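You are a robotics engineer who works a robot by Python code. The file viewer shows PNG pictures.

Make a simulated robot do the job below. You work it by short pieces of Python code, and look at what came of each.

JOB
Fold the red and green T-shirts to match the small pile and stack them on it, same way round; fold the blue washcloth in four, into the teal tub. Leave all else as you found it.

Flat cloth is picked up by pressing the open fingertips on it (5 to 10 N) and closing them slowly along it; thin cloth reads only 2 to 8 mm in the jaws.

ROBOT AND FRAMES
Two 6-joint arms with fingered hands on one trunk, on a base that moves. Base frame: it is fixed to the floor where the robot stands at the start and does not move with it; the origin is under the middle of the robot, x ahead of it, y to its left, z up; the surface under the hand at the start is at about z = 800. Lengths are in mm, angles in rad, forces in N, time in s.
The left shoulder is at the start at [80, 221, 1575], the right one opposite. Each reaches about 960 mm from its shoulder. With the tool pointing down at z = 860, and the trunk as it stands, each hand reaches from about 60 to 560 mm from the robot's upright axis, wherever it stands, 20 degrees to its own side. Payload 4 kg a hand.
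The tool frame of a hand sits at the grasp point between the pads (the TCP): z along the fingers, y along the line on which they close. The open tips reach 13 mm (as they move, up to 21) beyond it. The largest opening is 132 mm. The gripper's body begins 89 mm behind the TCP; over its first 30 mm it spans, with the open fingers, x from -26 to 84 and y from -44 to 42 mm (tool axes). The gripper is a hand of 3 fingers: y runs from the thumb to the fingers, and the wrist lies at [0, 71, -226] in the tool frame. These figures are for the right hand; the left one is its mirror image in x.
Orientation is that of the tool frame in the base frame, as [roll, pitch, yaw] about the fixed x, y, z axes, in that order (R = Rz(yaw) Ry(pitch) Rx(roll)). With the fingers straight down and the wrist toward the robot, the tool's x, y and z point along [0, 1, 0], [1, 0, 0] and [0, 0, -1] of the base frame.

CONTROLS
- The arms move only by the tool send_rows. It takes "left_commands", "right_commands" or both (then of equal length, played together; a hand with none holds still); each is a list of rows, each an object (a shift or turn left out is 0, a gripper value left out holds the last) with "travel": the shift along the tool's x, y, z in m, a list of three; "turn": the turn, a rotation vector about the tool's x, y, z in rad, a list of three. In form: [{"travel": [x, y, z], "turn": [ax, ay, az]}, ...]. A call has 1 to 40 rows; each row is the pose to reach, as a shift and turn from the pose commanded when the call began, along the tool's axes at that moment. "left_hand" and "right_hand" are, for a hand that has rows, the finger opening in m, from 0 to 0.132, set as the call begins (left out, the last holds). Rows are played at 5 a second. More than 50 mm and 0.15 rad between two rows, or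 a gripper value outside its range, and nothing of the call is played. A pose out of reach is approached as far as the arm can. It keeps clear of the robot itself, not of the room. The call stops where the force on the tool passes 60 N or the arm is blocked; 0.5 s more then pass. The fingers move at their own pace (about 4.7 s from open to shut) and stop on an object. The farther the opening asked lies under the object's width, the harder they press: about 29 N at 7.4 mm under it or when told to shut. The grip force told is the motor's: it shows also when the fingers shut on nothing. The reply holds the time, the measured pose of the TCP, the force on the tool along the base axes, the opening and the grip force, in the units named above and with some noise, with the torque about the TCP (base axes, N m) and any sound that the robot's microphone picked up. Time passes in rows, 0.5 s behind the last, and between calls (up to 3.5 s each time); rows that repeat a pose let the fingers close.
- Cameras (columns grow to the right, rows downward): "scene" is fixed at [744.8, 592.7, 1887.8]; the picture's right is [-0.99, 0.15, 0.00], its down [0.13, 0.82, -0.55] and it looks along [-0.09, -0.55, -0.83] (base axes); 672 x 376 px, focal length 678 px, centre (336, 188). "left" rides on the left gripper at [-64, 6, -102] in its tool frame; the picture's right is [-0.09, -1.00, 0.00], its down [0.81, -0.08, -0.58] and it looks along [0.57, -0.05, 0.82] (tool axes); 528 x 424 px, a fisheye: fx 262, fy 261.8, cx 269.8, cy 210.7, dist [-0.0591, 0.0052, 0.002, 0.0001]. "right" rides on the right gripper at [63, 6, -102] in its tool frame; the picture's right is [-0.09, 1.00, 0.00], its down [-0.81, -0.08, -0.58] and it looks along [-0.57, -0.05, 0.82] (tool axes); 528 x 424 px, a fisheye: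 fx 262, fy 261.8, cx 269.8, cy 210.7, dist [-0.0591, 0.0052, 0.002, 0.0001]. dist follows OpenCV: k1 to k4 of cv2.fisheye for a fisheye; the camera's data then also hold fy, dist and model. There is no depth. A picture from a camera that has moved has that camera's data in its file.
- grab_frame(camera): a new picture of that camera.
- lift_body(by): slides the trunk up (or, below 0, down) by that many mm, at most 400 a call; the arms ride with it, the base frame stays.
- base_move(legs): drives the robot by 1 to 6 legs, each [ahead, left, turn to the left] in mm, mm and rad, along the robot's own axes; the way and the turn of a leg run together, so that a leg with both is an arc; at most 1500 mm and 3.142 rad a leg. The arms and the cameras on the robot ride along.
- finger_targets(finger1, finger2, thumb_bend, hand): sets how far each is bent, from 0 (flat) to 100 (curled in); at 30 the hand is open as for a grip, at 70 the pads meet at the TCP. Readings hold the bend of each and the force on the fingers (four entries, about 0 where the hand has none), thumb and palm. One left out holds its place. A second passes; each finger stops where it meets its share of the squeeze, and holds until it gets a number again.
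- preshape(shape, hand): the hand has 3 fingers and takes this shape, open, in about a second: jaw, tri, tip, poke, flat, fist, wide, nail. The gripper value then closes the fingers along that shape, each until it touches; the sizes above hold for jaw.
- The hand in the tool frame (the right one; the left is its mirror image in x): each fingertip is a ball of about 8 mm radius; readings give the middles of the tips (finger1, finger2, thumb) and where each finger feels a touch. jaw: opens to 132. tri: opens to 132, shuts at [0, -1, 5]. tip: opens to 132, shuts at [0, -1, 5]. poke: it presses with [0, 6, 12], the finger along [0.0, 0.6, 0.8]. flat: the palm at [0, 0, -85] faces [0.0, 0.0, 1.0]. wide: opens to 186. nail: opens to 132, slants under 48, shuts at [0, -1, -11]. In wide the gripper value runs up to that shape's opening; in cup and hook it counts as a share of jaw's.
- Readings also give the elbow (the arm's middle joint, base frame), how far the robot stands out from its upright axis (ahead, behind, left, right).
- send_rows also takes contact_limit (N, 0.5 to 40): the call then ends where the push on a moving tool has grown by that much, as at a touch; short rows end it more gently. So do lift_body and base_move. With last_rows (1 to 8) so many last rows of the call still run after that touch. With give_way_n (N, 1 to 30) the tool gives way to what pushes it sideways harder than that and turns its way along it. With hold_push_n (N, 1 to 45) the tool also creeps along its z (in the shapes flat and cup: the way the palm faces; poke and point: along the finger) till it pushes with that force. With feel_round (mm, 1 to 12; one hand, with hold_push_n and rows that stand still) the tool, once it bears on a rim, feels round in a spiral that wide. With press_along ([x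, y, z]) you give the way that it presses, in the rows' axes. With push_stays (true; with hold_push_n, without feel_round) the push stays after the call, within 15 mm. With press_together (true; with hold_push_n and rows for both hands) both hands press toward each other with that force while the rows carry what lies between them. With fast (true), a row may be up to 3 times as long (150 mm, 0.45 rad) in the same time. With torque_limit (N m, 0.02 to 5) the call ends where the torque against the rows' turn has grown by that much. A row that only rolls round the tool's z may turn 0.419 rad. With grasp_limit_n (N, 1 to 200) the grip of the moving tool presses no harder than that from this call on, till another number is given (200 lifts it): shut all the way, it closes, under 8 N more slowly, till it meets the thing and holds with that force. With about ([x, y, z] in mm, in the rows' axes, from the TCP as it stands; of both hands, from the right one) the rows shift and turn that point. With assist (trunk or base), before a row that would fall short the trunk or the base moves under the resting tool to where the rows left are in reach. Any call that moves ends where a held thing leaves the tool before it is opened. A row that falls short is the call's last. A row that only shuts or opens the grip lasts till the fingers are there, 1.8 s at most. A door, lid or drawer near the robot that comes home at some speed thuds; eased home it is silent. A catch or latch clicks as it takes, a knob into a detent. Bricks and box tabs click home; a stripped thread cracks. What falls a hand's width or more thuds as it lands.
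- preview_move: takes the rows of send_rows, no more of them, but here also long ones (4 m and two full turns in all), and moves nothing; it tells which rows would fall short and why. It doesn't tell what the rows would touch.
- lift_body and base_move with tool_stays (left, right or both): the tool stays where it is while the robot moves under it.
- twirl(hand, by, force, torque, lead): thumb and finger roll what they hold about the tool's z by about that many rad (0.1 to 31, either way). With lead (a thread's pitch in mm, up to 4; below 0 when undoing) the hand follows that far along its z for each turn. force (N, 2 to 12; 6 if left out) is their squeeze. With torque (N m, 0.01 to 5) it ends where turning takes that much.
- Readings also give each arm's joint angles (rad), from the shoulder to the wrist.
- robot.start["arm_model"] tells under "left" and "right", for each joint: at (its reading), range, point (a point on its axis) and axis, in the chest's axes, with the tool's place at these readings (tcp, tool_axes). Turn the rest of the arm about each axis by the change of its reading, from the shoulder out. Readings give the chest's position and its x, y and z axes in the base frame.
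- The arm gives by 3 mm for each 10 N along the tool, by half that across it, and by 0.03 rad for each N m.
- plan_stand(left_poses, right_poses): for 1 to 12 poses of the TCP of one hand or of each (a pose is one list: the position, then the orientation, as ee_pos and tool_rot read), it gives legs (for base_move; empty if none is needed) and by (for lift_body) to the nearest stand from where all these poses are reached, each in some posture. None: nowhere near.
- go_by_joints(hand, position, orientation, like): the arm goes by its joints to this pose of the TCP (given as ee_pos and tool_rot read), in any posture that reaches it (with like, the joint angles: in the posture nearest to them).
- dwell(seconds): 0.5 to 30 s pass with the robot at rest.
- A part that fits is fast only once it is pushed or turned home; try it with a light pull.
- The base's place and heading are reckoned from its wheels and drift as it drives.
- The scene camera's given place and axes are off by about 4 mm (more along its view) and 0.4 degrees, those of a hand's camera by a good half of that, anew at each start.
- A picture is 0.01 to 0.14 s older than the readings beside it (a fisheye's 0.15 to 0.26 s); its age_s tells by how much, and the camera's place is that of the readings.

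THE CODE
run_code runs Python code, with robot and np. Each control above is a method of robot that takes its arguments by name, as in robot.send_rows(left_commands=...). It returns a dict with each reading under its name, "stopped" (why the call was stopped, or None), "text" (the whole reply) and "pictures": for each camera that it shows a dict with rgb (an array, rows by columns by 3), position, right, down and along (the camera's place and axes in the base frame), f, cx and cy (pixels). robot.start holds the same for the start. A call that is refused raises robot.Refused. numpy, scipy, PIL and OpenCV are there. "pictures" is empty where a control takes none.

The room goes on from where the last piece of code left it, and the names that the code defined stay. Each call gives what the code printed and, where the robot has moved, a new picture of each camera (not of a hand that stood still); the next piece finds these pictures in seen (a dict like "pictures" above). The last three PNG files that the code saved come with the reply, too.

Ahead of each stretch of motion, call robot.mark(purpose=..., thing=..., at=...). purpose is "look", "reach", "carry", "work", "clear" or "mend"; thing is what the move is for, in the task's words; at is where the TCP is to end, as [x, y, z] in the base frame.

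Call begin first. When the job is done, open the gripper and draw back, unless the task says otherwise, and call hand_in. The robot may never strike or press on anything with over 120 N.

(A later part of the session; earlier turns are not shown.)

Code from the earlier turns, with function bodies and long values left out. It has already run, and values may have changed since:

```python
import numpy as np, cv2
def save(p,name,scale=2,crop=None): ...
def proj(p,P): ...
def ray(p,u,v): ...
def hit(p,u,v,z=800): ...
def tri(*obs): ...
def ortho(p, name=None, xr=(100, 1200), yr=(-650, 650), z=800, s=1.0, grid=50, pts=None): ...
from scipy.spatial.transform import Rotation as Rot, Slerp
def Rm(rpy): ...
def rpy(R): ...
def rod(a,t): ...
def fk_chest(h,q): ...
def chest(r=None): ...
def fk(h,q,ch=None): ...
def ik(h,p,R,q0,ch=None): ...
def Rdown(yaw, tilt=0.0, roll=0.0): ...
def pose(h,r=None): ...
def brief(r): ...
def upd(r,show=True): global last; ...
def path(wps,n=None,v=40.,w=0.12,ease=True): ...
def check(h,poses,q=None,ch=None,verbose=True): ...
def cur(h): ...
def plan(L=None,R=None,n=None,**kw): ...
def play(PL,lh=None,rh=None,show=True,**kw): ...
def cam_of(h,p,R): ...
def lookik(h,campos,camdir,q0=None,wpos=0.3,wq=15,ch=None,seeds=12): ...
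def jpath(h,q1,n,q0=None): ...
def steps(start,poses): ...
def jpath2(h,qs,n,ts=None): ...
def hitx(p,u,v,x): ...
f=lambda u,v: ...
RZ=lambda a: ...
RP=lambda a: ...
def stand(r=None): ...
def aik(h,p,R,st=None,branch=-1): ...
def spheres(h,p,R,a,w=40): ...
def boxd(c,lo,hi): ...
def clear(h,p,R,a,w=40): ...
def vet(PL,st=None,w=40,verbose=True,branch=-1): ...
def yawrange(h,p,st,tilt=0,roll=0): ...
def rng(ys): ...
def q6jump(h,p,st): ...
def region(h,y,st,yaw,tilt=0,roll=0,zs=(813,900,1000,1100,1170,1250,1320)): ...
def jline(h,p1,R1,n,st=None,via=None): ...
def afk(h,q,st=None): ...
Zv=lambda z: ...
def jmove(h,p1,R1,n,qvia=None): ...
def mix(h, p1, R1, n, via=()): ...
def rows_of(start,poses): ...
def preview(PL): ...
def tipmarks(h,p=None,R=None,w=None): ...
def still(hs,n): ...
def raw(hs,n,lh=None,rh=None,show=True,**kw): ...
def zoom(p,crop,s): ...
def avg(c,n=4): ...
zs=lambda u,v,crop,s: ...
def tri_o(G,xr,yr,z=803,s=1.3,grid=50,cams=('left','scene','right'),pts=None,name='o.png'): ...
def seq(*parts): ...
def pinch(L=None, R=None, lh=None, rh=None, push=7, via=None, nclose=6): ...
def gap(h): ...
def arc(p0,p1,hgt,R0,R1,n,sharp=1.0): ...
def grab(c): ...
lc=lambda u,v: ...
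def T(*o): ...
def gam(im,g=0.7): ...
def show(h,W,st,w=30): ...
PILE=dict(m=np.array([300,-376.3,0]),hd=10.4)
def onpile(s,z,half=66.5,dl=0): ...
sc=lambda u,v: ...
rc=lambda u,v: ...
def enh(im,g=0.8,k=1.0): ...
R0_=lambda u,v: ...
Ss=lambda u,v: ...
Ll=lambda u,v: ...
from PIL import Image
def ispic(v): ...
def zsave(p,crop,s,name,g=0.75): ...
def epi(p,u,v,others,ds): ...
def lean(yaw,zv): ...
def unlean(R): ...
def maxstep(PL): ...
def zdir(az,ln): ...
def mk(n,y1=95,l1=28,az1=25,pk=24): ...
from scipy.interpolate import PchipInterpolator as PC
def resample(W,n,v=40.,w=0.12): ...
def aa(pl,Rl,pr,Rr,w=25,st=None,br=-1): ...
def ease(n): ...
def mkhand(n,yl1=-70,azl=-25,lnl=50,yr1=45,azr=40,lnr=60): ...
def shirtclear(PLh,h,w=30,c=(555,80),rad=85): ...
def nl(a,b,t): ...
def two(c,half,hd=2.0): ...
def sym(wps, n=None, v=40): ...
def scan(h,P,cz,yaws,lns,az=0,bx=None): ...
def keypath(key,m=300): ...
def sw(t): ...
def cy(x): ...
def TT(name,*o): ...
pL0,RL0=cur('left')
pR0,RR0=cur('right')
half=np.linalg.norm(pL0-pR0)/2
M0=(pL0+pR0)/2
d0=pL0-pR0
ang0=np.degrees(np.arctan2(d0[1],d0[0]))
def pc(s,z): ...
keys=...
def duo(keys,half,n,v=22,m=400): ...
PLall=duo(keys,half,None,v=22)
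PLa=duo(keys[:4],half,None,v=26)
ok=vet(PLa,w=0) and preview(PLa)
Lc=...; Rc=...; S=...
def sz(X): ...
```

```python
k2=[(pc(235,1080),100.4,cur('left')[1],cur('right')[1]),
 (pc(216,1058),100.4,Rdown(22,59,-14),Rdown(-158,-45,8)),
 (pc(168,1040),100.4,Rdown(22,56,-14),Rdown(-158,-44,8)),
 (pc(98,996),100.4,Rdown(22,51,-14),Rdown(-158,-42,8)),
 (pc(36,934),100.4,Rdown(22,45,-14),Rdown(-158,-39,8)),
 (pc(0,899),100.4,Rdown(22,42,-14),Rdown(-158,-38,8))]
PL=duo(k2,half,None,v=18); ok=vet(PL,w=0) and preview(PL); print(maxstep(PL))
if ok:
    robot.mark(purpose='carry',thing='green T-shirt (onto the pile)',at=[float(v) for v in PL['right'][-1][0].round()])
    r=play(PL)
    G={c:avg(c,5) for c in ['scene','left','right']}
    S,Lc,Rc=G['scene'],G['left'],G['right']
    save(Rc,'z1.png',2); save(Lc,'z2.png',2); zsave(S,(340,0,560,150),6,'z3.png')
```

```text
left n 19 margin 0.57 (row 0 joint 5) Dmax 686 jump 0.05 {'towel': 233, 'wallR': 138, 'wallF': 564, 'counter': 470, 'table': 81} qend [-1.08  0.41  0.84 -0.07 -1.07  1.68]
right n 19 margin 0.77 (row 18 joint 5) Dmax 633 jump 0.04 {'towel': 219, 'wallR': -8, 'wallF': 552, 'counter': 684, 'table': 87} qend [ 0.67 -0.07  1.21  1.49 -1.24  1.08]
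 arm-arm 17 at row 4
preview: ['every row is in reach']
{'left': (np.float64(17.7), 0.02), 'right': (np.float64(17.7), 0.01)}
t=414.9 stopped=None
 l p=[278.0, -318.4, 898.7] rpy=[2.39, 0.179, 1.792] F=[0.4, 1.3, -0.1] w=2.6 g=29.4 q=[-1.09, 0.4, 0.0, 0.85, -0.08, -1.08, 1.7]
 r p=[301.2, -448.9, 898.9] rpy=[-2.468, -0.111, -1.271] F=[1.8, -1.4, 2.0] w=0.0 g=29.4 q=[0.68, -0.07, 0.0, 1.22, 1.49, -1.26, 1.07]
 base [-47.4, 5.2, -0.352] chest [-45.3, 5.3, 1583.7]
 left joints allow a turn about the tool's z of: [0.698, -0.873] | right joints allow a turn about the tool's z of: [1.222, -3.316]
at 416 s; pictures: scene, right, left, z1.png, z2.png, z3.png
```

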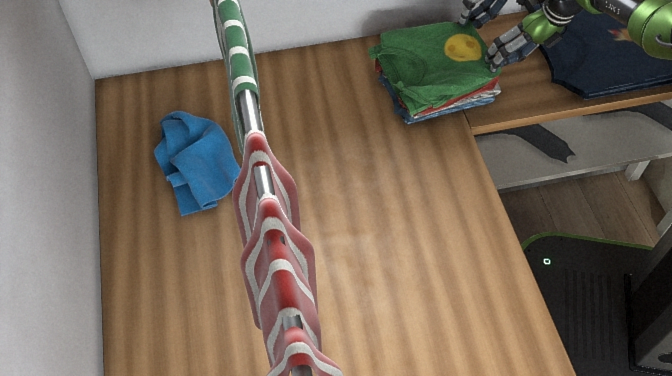

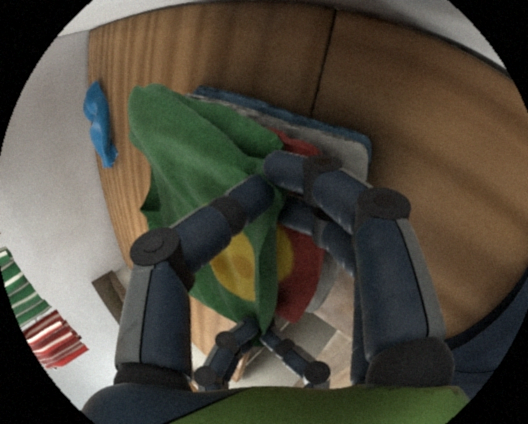

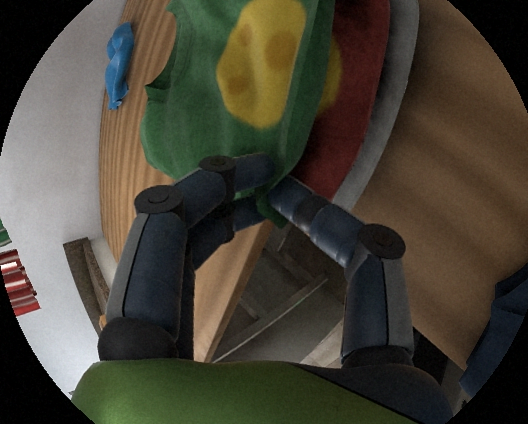

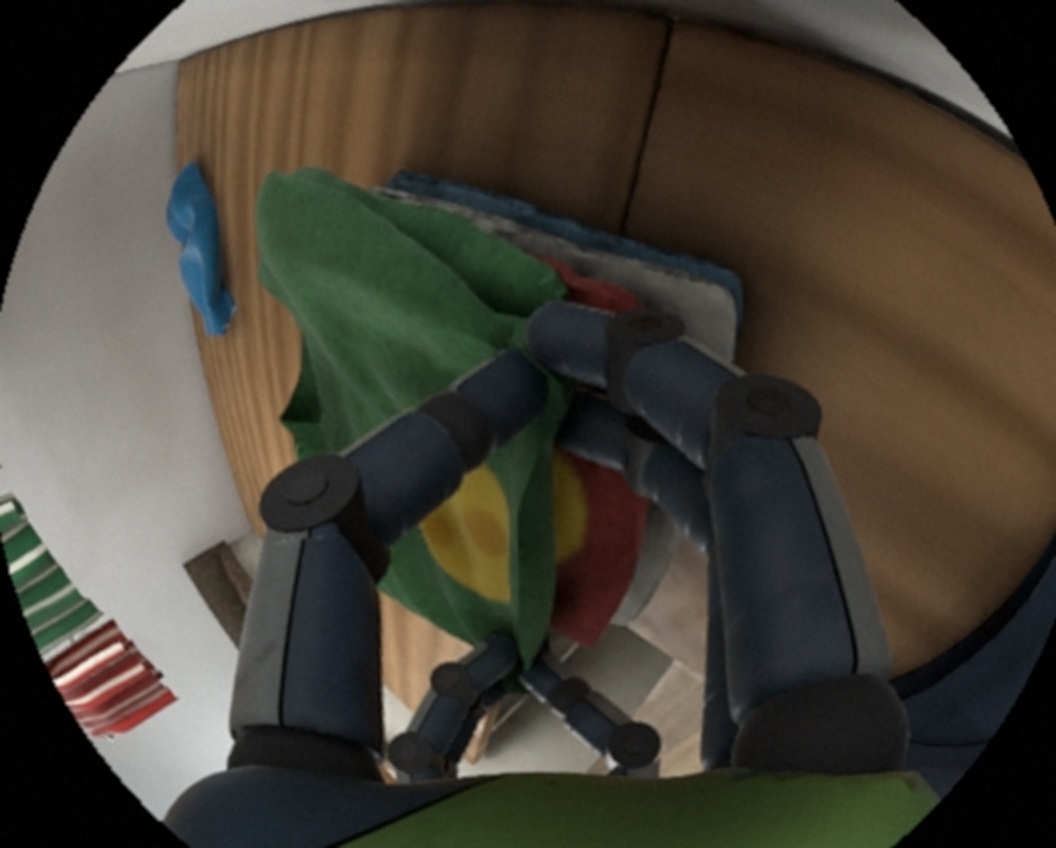

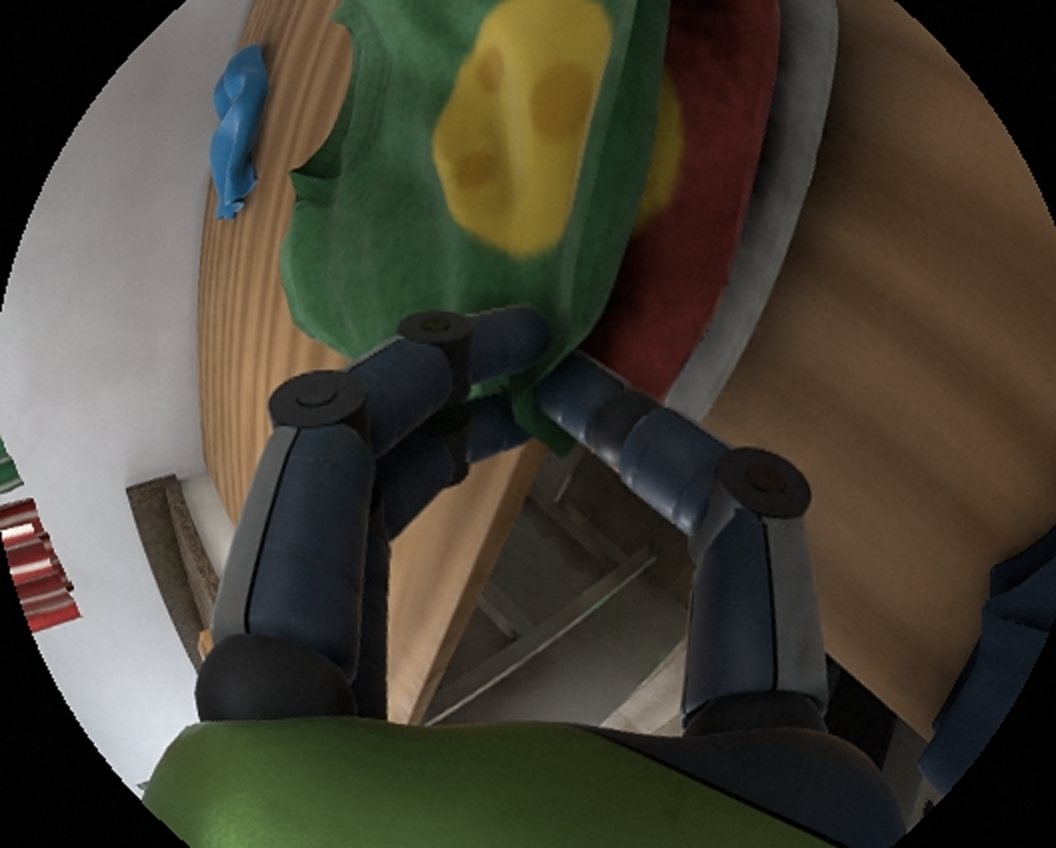

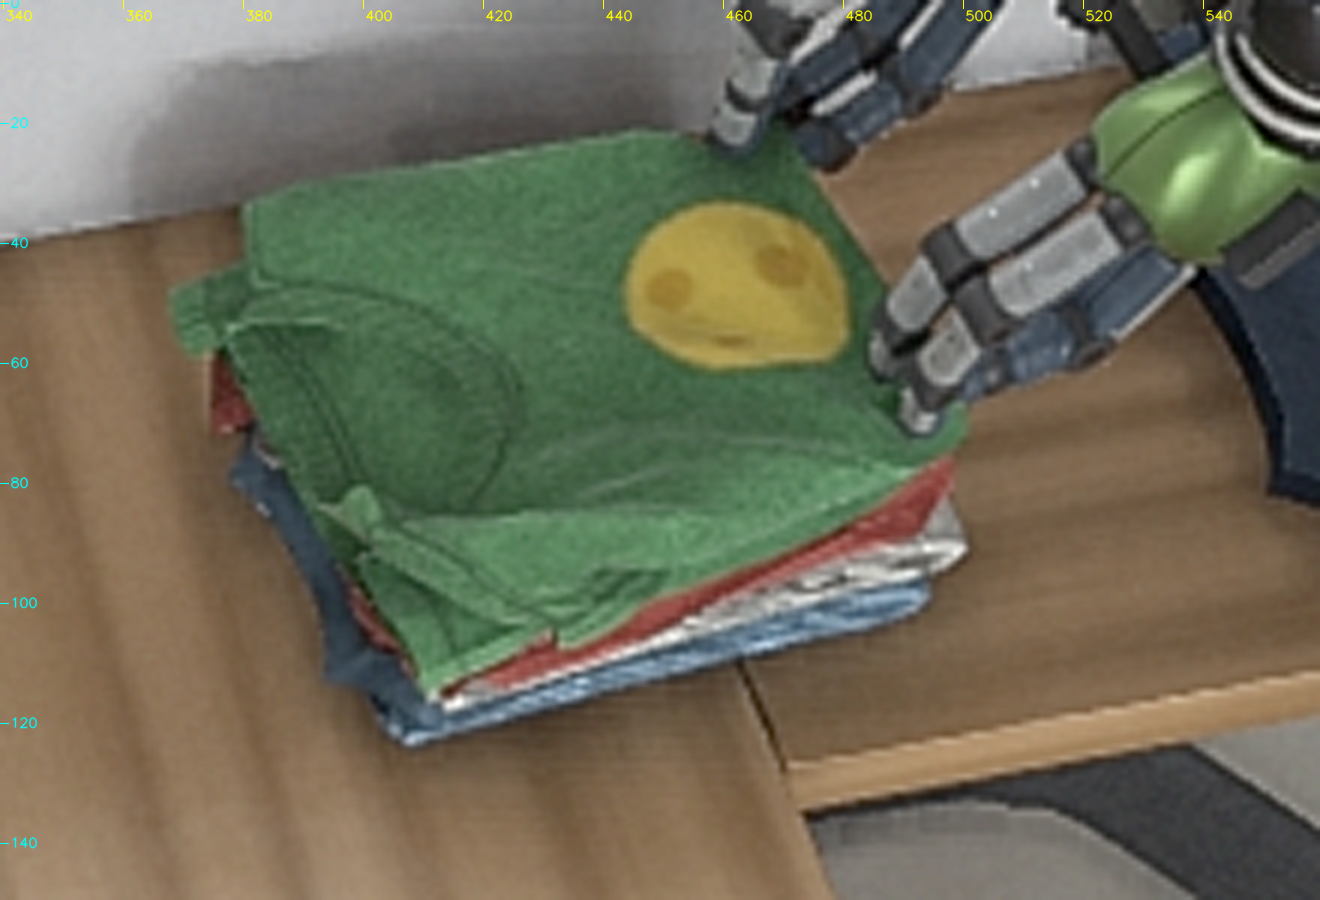

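```python
pL0,RL0=cur('left'); pR0,RR0=cur('right')
d1=np.array([0,1,-8.]); d2=np.array([-26,2,2.]); d3=np.array([-48,22,50.])
robot.mark(purpose='clear',thing='green T-shirt',at=[float(v) for v in (pR0+d3).round()])
r=play({'left':[(pL0+d1*.6,RL0),(pL0+d1,RL0)],'right':[(pR0+d1*.6,RR0),(pR0+d1,RR0)]},show=False)
PL={'left':[(pL0+d1,RL0)]*3+path([(pL0+d1,RL0),(pL0+d2,RL0),(pL0+d3+np.array([0,12,0]),RL0)],n=7),'right':[(pR0+d1,RR0)]*3+path([(pR0+d1,RR0),(pR0+d2,RR0),(pR0+d3,RR0)],n=7)}
ok=vet(PL,w=24) and preview(PL)
if ok:
    r=play(PL,lh=24,rh=24)
    G={c:avg(c,5) for c in ['scene','left','right']}
    S,Lc,Rc=G['scene'],G['left'],G['right']
    save(gam(Rc['rgb'],0.7),'z1.png',2); save(gam(Lc['rgb'],0.7),'z2.png',2); zsave(S,(340,0,560,150),6,'z3.png')
```

```text
left n 10 margin 0.59 (row 0 joint 3) Dmax 691 jump 0.11 {'towel': 500, 'wallR': 139, 'wallF': 783, 'counter': 428, 'table': 73} qend [-1.17  0.22  1.26 -0.08 -1.32  1.76]
right n 10 margin 0.65 (row 8 joint 5) Dmax 640 jump 0.08 {'towel': 484, 'wallR': -7, 'wallF': 771, 'counter': 642, 'table': 79} qend [ 0.78 -0.24  1.54  1.42 -1.36  1.22]
 arm-arm 20 at row 0
preview: ['every row is in reach']
t=419.9 stopped=None
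 l p=[229.9, -284.1, 949.2] rpy=[2.392, 0.179, 1.79] F=[0.3, 2.5, 0.2] w=24.1 g=0.1 q=[-1.18, 0.22, 0.0, 1.27, -0.09, -1.32, 1.77]
 r p=[253.1, -426.7, 949.3] rpy=[-2.47, -0.11, -1.272] F=[1.7, -1.8, 1.7] w=24.4 g=0.1 q=[0.8, -0.24, 0.0, 1.54, 1.41, -1.38, 1.22]
 base [-47.4, 5.2, -0.352] chest [-45.9, 6.3, 1583.7]
 left joints allow a turn about the tool's z of: [1.396, -1.047] | right joints allow a turn about the tool's z of: [1.222, -3.491]
at 420 s; pictures: scene, right, left, z1.png, z2.png, z3.png
```

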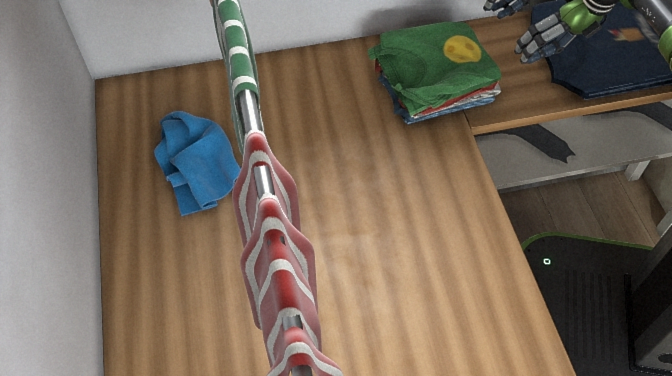

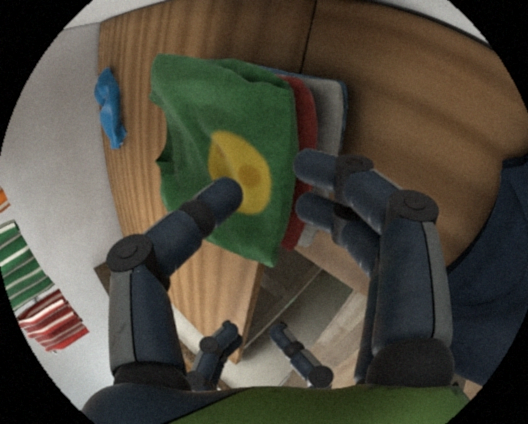

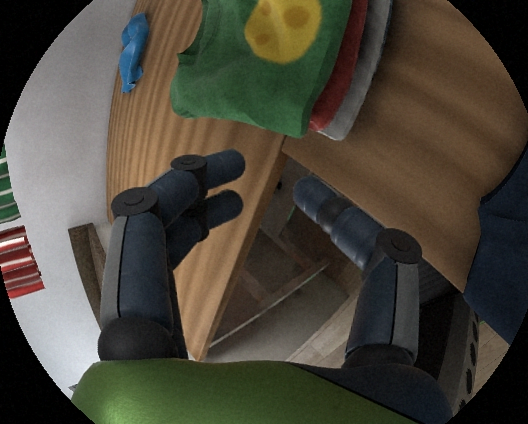

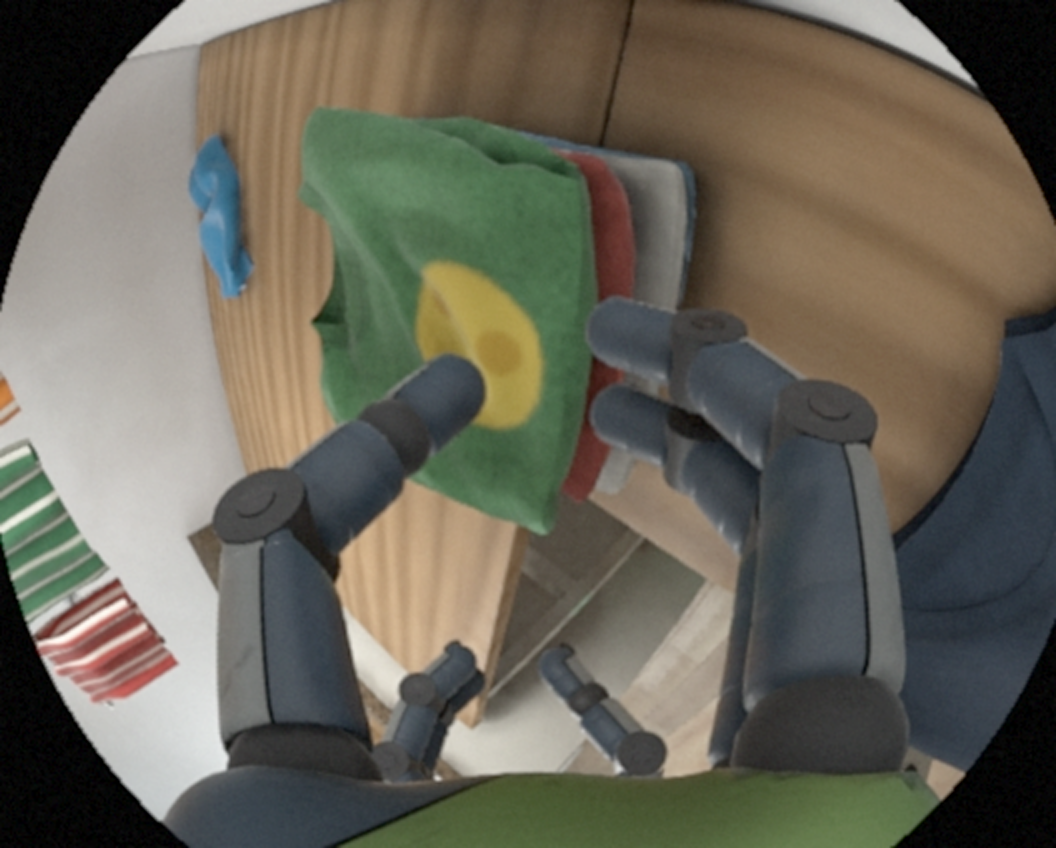

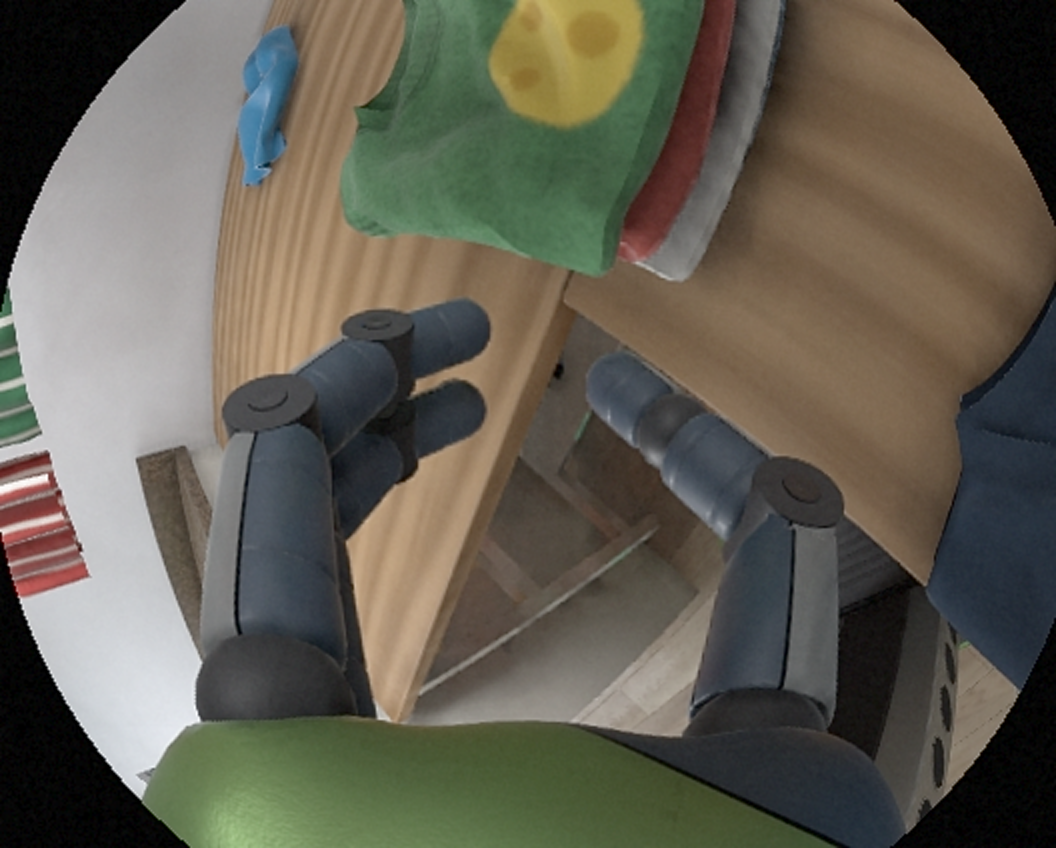

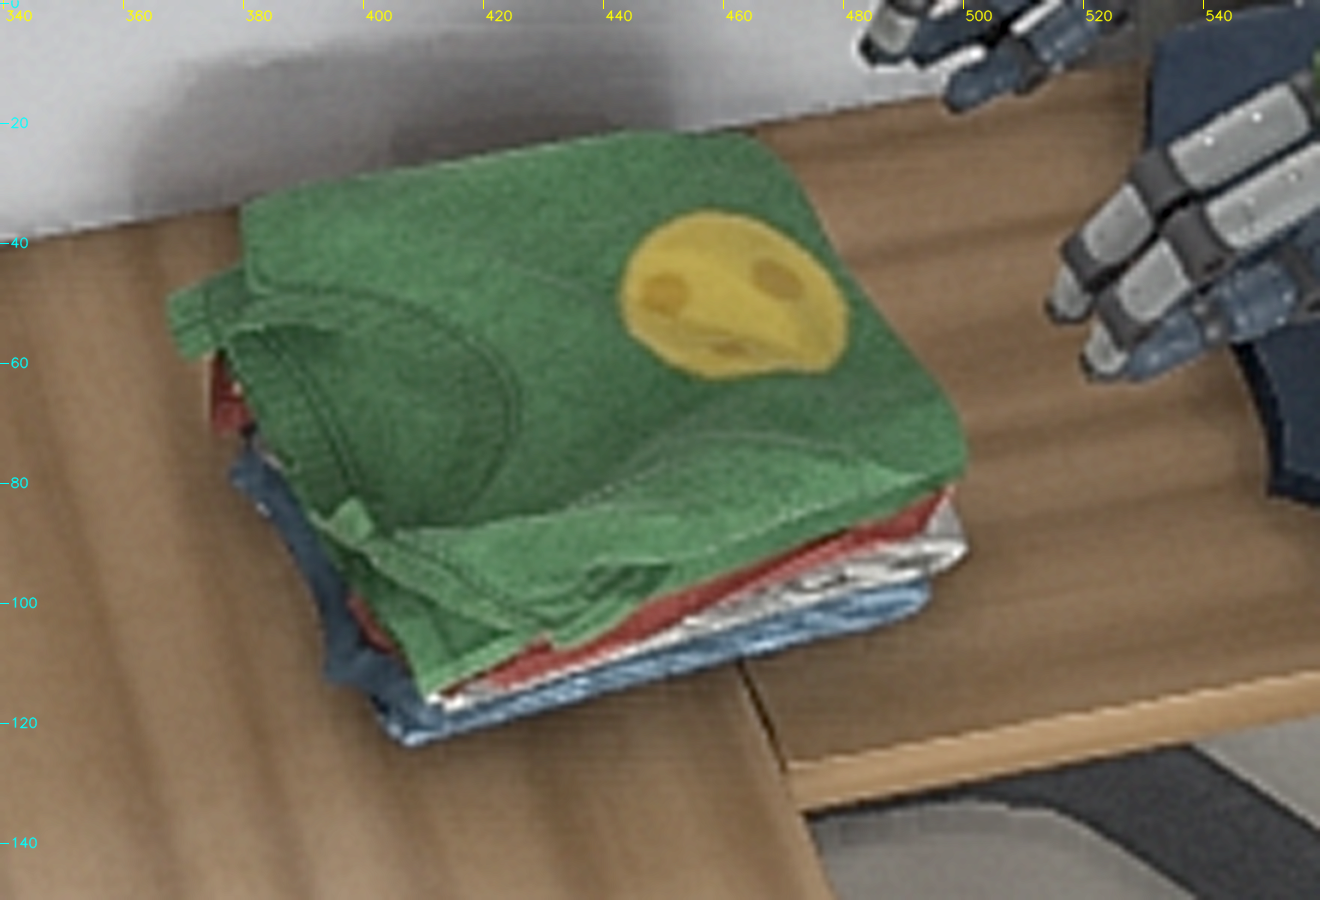

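```python
G={c:avg(c,8) for c in ['scene','left','right']}
S,Lc,Rc=G['scene'],G['left'],G['right']
def tt(name,*o):
    X,e=tri(*o); print('%-14s'%name,X.round(),sz(X),np.round(e,1)); return X
tt('big crater',(Rc,249,176),(Lc,296,17))
tt('crater far',(Rc,213,147),(Lc,265,9))
tt('crater L',(Lc,262,39),(S,460,58))
tt('near-left',(Rc,272,266),(Lc,302,136))
tt('near-left S',(Lc,302,136),(S,499,77))
tt('collar pt L',(Rc,156,160),(Lc,178,55))
tt('collar pt L S',(Lc,178,55),(S,398,84))
tt('shoulder L',(Lc,178,113),(S,432,102))
tt('shoulder R',(Rc,159,56),(S,380,34))
tt('collar pt R',(Rc,152,97),(S,377,55))
tt('near-right',(Rc,290,84),(S,463,22))
tt('red near-left',(Rc,288,248),(Lc,315,128))
zsave(Rc,(130,30,370,280),5,'z1.png',g=0.6); zsave(Lc,(150,0,410,160),5,'z2.png',g=0.6);
```

```text
big crater     [ 313. -378.  888.] (24, 1, 888) [0.3 0.3]
crater far     [ 361. -382.  882.] (70, -11, 882) [4.2 4.2]
crater L       [ 344. -353.  881.] (59, 20, 881) [0.9 0.9]
near-left      [ 268. -296.  883.] (-6, 90, 883) [0.9 0.9]
near-left S    [ 275. -295.  873.] (1, 90, 873) [3.2 3.2]
collar pt L    [ 486. -305.  879.] (207, 42, 879) [2. 2.]
collar pt L S  [ 484. -305.  879.] (205, 42, 879) [0.4 0.4]
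shoulder L     [ 430. -243.  885.] (163, 113, 885) [0.8 0.8]
shoulder R     [ 492. -451.  878.] (187, -103, 878) [0.8 0.8]
collar pt R    [ 509. -392.  876.] (214, -48, 876) [0.4 0.4]
near-right     [ 307. -461.  874.] (3, -79, 874) [1.9 1.9]
red near-left  [ 272. -300.  857.] (-3, 85, 857) [1.9 1.9]
at 420 s; pictures: z1.png, z2.png
```

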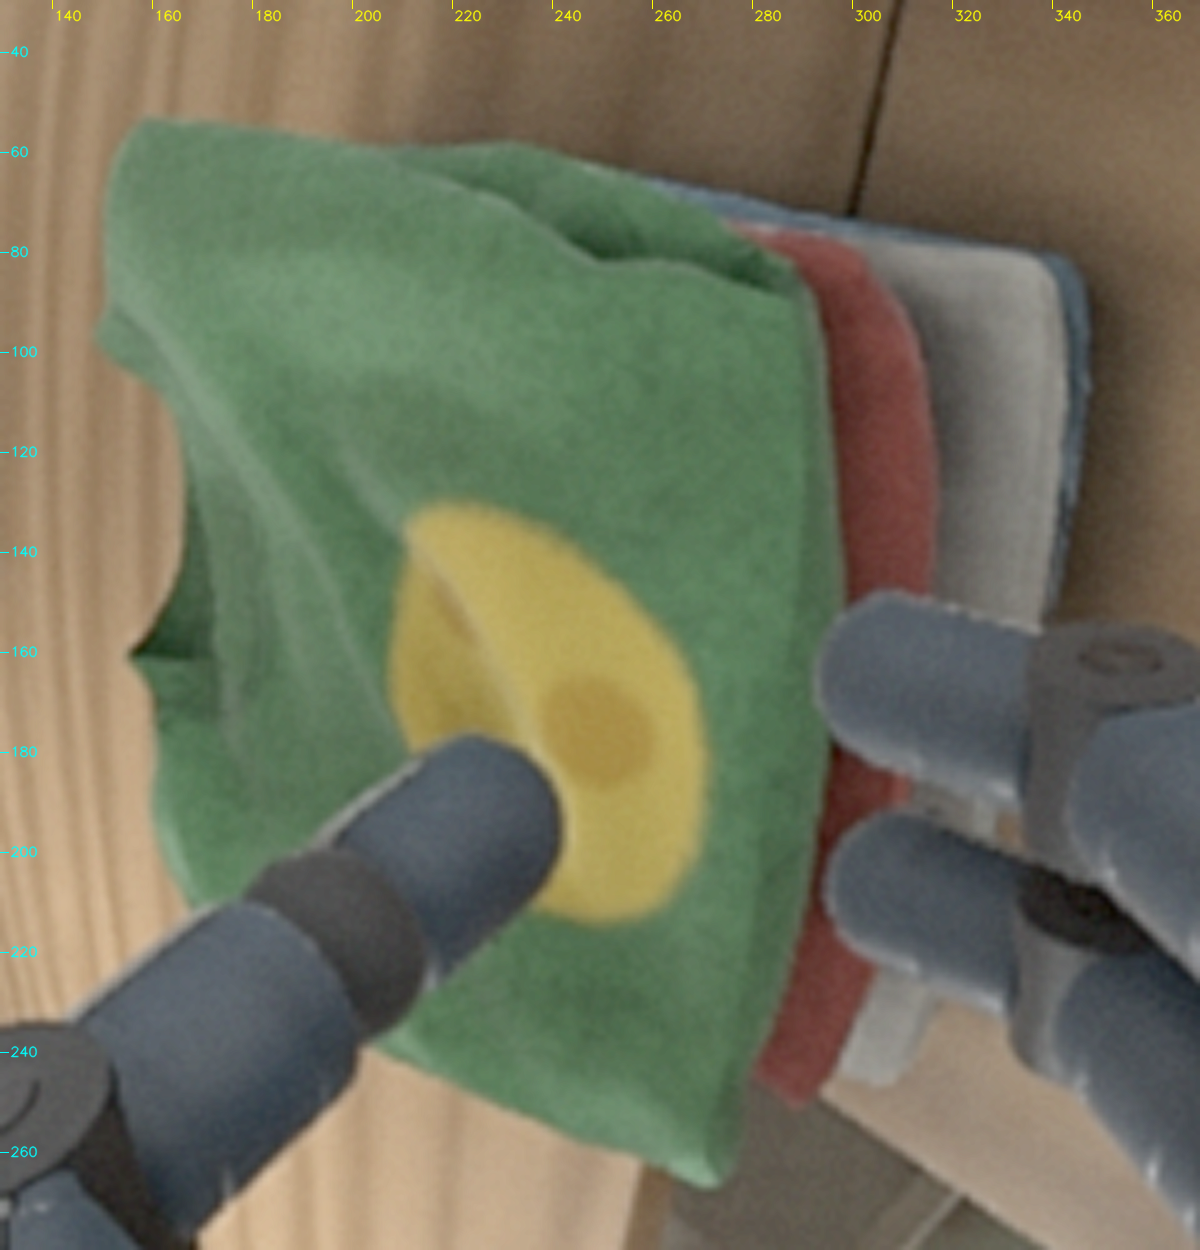

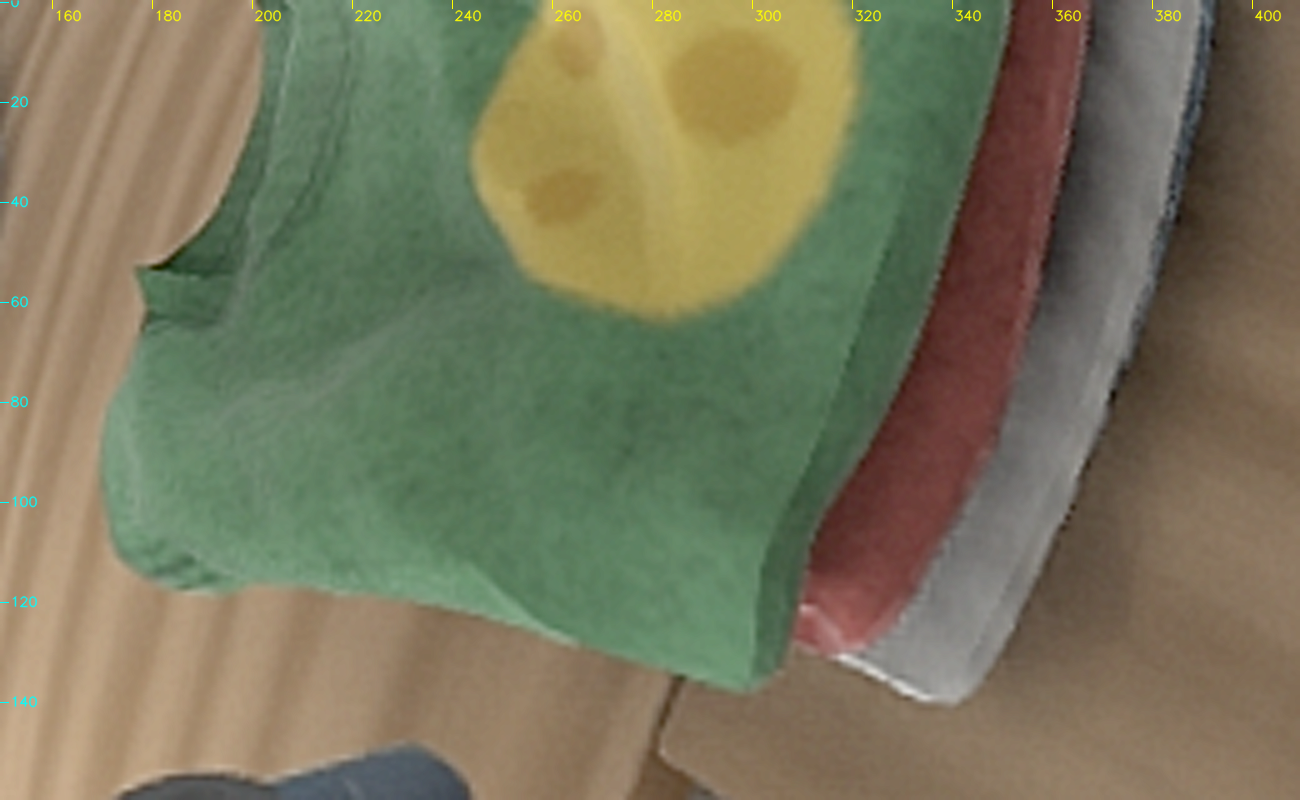

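```python
def pilerect():
    return [onpile(s,0,half=89)[i] for s in (-10,185,205) for i in (0,1)]
off=np.array([11,7,0.])
im=ortho(S,xr=(230,560),yr=(-520,-200),z=878,s=2.6,grid=25,pts=[p+off for p in pilerect()])
Image.fromarray(gam(im,0.75)).save('o2.png')
zsave(S,(140,95,260,230),8,'z1.png',g=0.8)
ortho(S,'o3.png',(760,1040),(-420,-60),z=808,s=2.6,grid=25);
```

```text
at 420 s; pictures: o2.png, z1.png, o3.png
```

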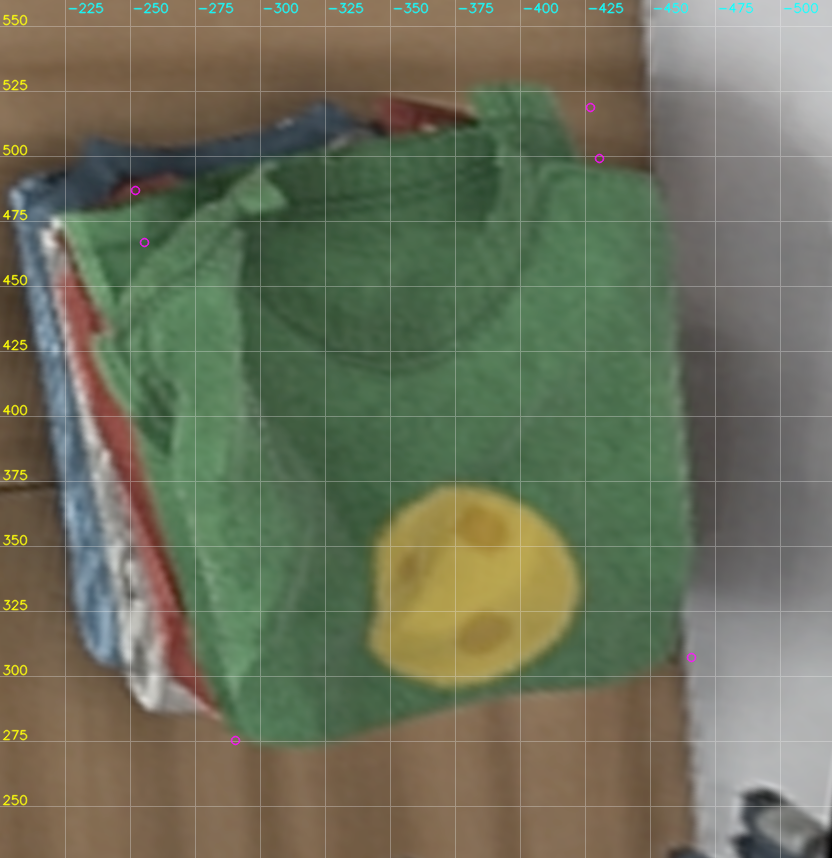

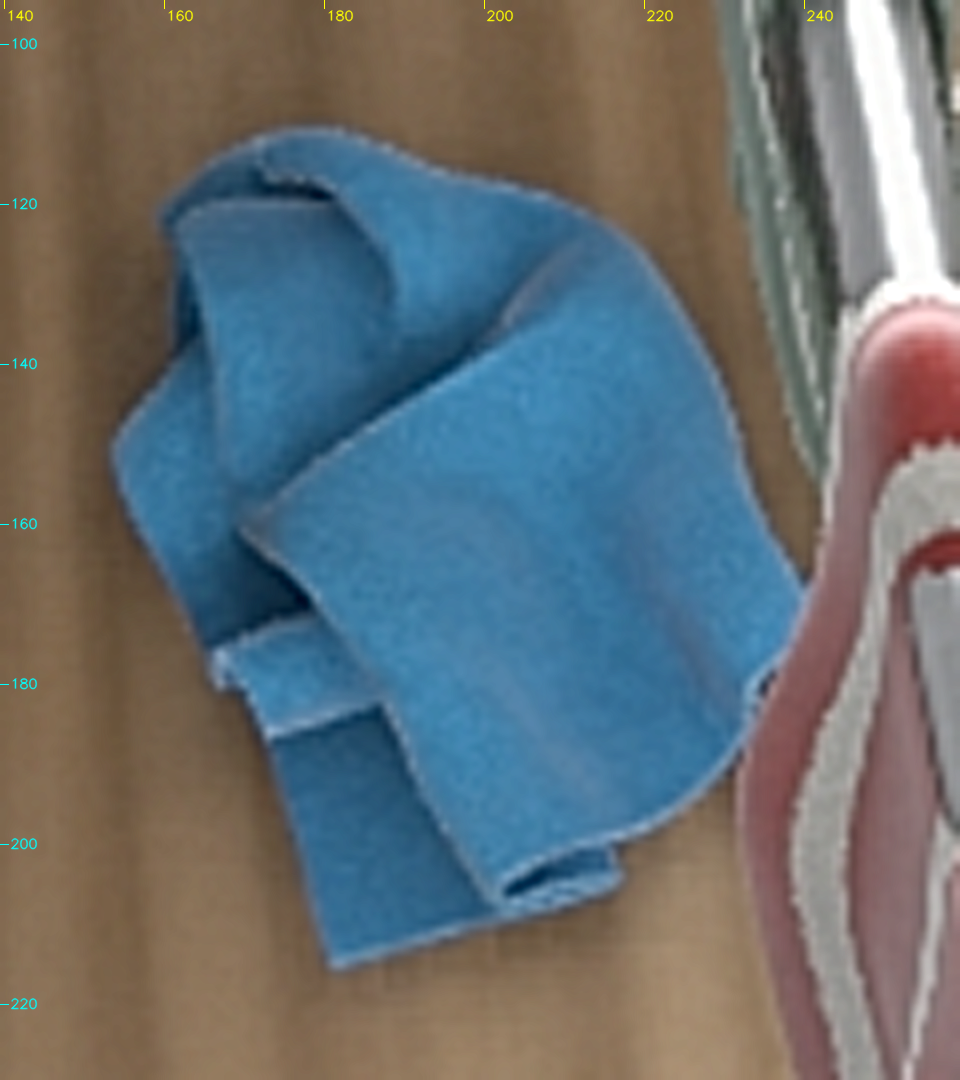

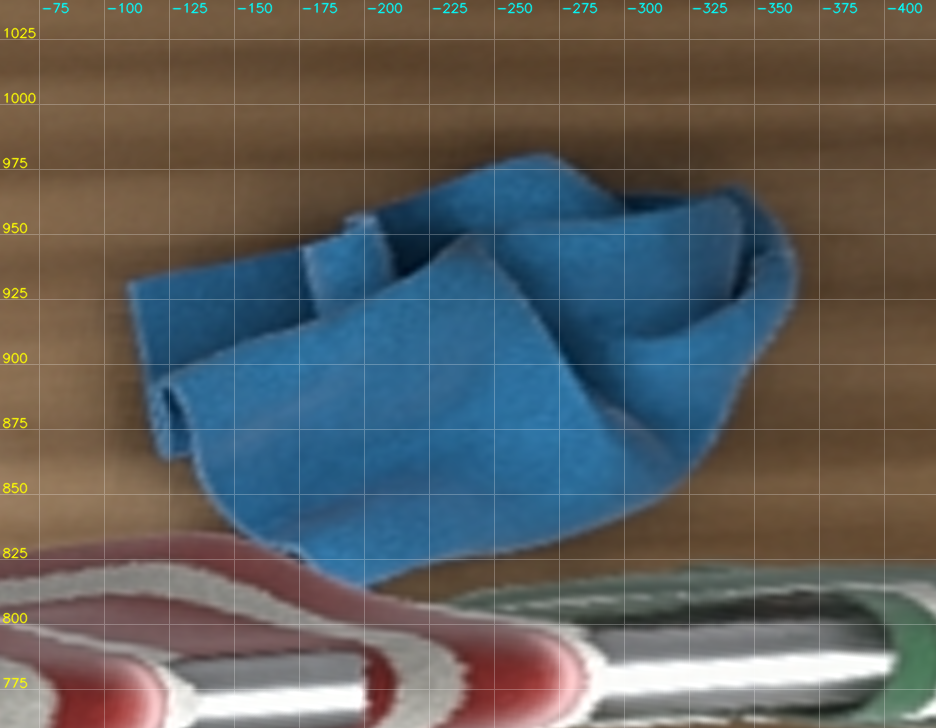

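```python
aP=np.radians(PILE['hd']); uS=np.array([np.cos(aP),np.sin(aP),0]); vS=np.array([-uS[1],uS[0],0])
def PS(s,l,z): return PILE['m']+uS*s+vS*l+Zv(z)
st=stand()
RRs=Rdown(-80,22,10); RLs=Rdown(100,-35,-8)
print(RRs[:,2],RLs[:,2])
def tcp_for_fingers(c,R,w): return c-R@np.array([0,w/2+8,5])
for lat in (-122,-95):
    p=tcp_for_fingers(PS(160,lat,872),RRs,64); show('right',[(p,RRs)],st,64); print('  thumb',sz(p+RRs@np.array([0,-40,4])),'f',sz(p+RRs@np.array([12,40,5])),sz(p+RRs@np.array([-12,40,5])))
for lat in (130,98):
    q=PS(140,lat,874)-RLs[:,2]*4; show('left',[(q,RLs)],st,0); print('  aa',aa(q,RLs,p,RRs,50))
pRh=tcp_for_fingers(PS(160,-122,945),RRs,64); pLh=PS(140,140,935)
n=18
PL={'left':mix('left',pLh,RLs,n,via=[(300,-240,965)]),'right':mix('right',pRh,RRs,n,via=[(340,-415,975)])}
print(vet(PL,w=50),maxstep(PL)); preview(PL)
```

```text
[ 0.23507157 -0.33315713 -0.91309785] [ 0.23568995 -0.53519816 -0.81118011]
  r [ 462. -436.  862.] mg 0.38 j3 D 709 q [ 0.05  0.53  0.58  0.37 -1.2   0.76] el [ 153. -313. 1280.] W [ 420. -426. 1094.] {'wallR': 34, 'table': 63}
  thumb (160, -47, 843) f (172, -121, 874) (148, -123, 870)
  r [ 457. -410.  862.] mg 0.51 j3 D 699 q [ 0.    0.46  0.71  0.37 -1.23  0.82] el [ 134. -296. 1264.] W [ 415. -399. 1094.] {'wallR': 61, 'table': 63}
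  thumb (160, -20, 843) f (172, -94, 874) (148, -96, 870)
  l [ 403. -228.  877.] mg 0.86 j3 D 658 q [-0.43  0.04  1.06  1.91 -0.52  0.93] el [ 137.  152. 1210.] W [ 340.  -50. 1020.] {}
  aa 74.14798266617942
  l [ 409. -260.  877.] mg 0.75 j3 D 672 q [-0.48  0.12  0.95  2.   -0.48  0.86] el [ 156.  127. 1216.] W [ 346.  -82. 1020.] {}
  aa 42.58006703618693
left n 18 margin 0.68 (row 2 joint 5) Dmax 617 jump 0.11 {'towel': 308, 'wallR': 178, 'wallF': 621, 'counter': 333, 'table': 136} qend [-0.42 -0.06  1.36  1.54 -0.5   1.34]
right n 18 margin 0.44 (row 13 joint 5) Dmax 661 jump 0.08 {'towel': 253, 'wallR': 1, 'wallF': 574, 'counter': 644, 'table': 136} qend [ 0.05  0.39  1.04  0.34 -1.5   0.87]
 arm-arm 34 at row 0
True {'left': (np.float64(12.6), 0.126), 'right': (np.float64(14.6), 0.101)}
preview: ['every row is in reach']
at 420 s; pictures: scene
```

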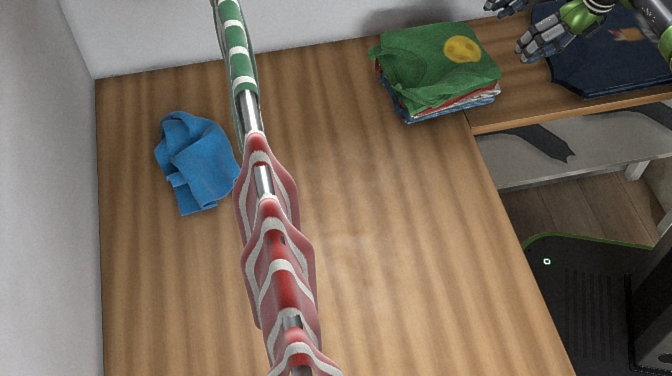

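```python
import inspect
G={c:avg(c,3) for c in ['scene','left','right']}
from PIL import Image
Image.fromarray(np.clip(G['scene']['rgb'],0,255).astype(np.uint8)).resize((1344,752),Image.LANCZOS).save('s1.png')
Image.fromarray(np.clip(G['left']['rgb'],0,255).astype(np.uint8)).resize((1056,848),Image.LANCZOS).save('l1.png')
Image.fromarray(np.clip(G['right']['rgb'],0,255).astype(np.uint8)).resize((1056,848),Image.LANCZOS).save('r1.png')
```

```text
at 420 s; pictures: s1.png, l1.png, r1.png
```

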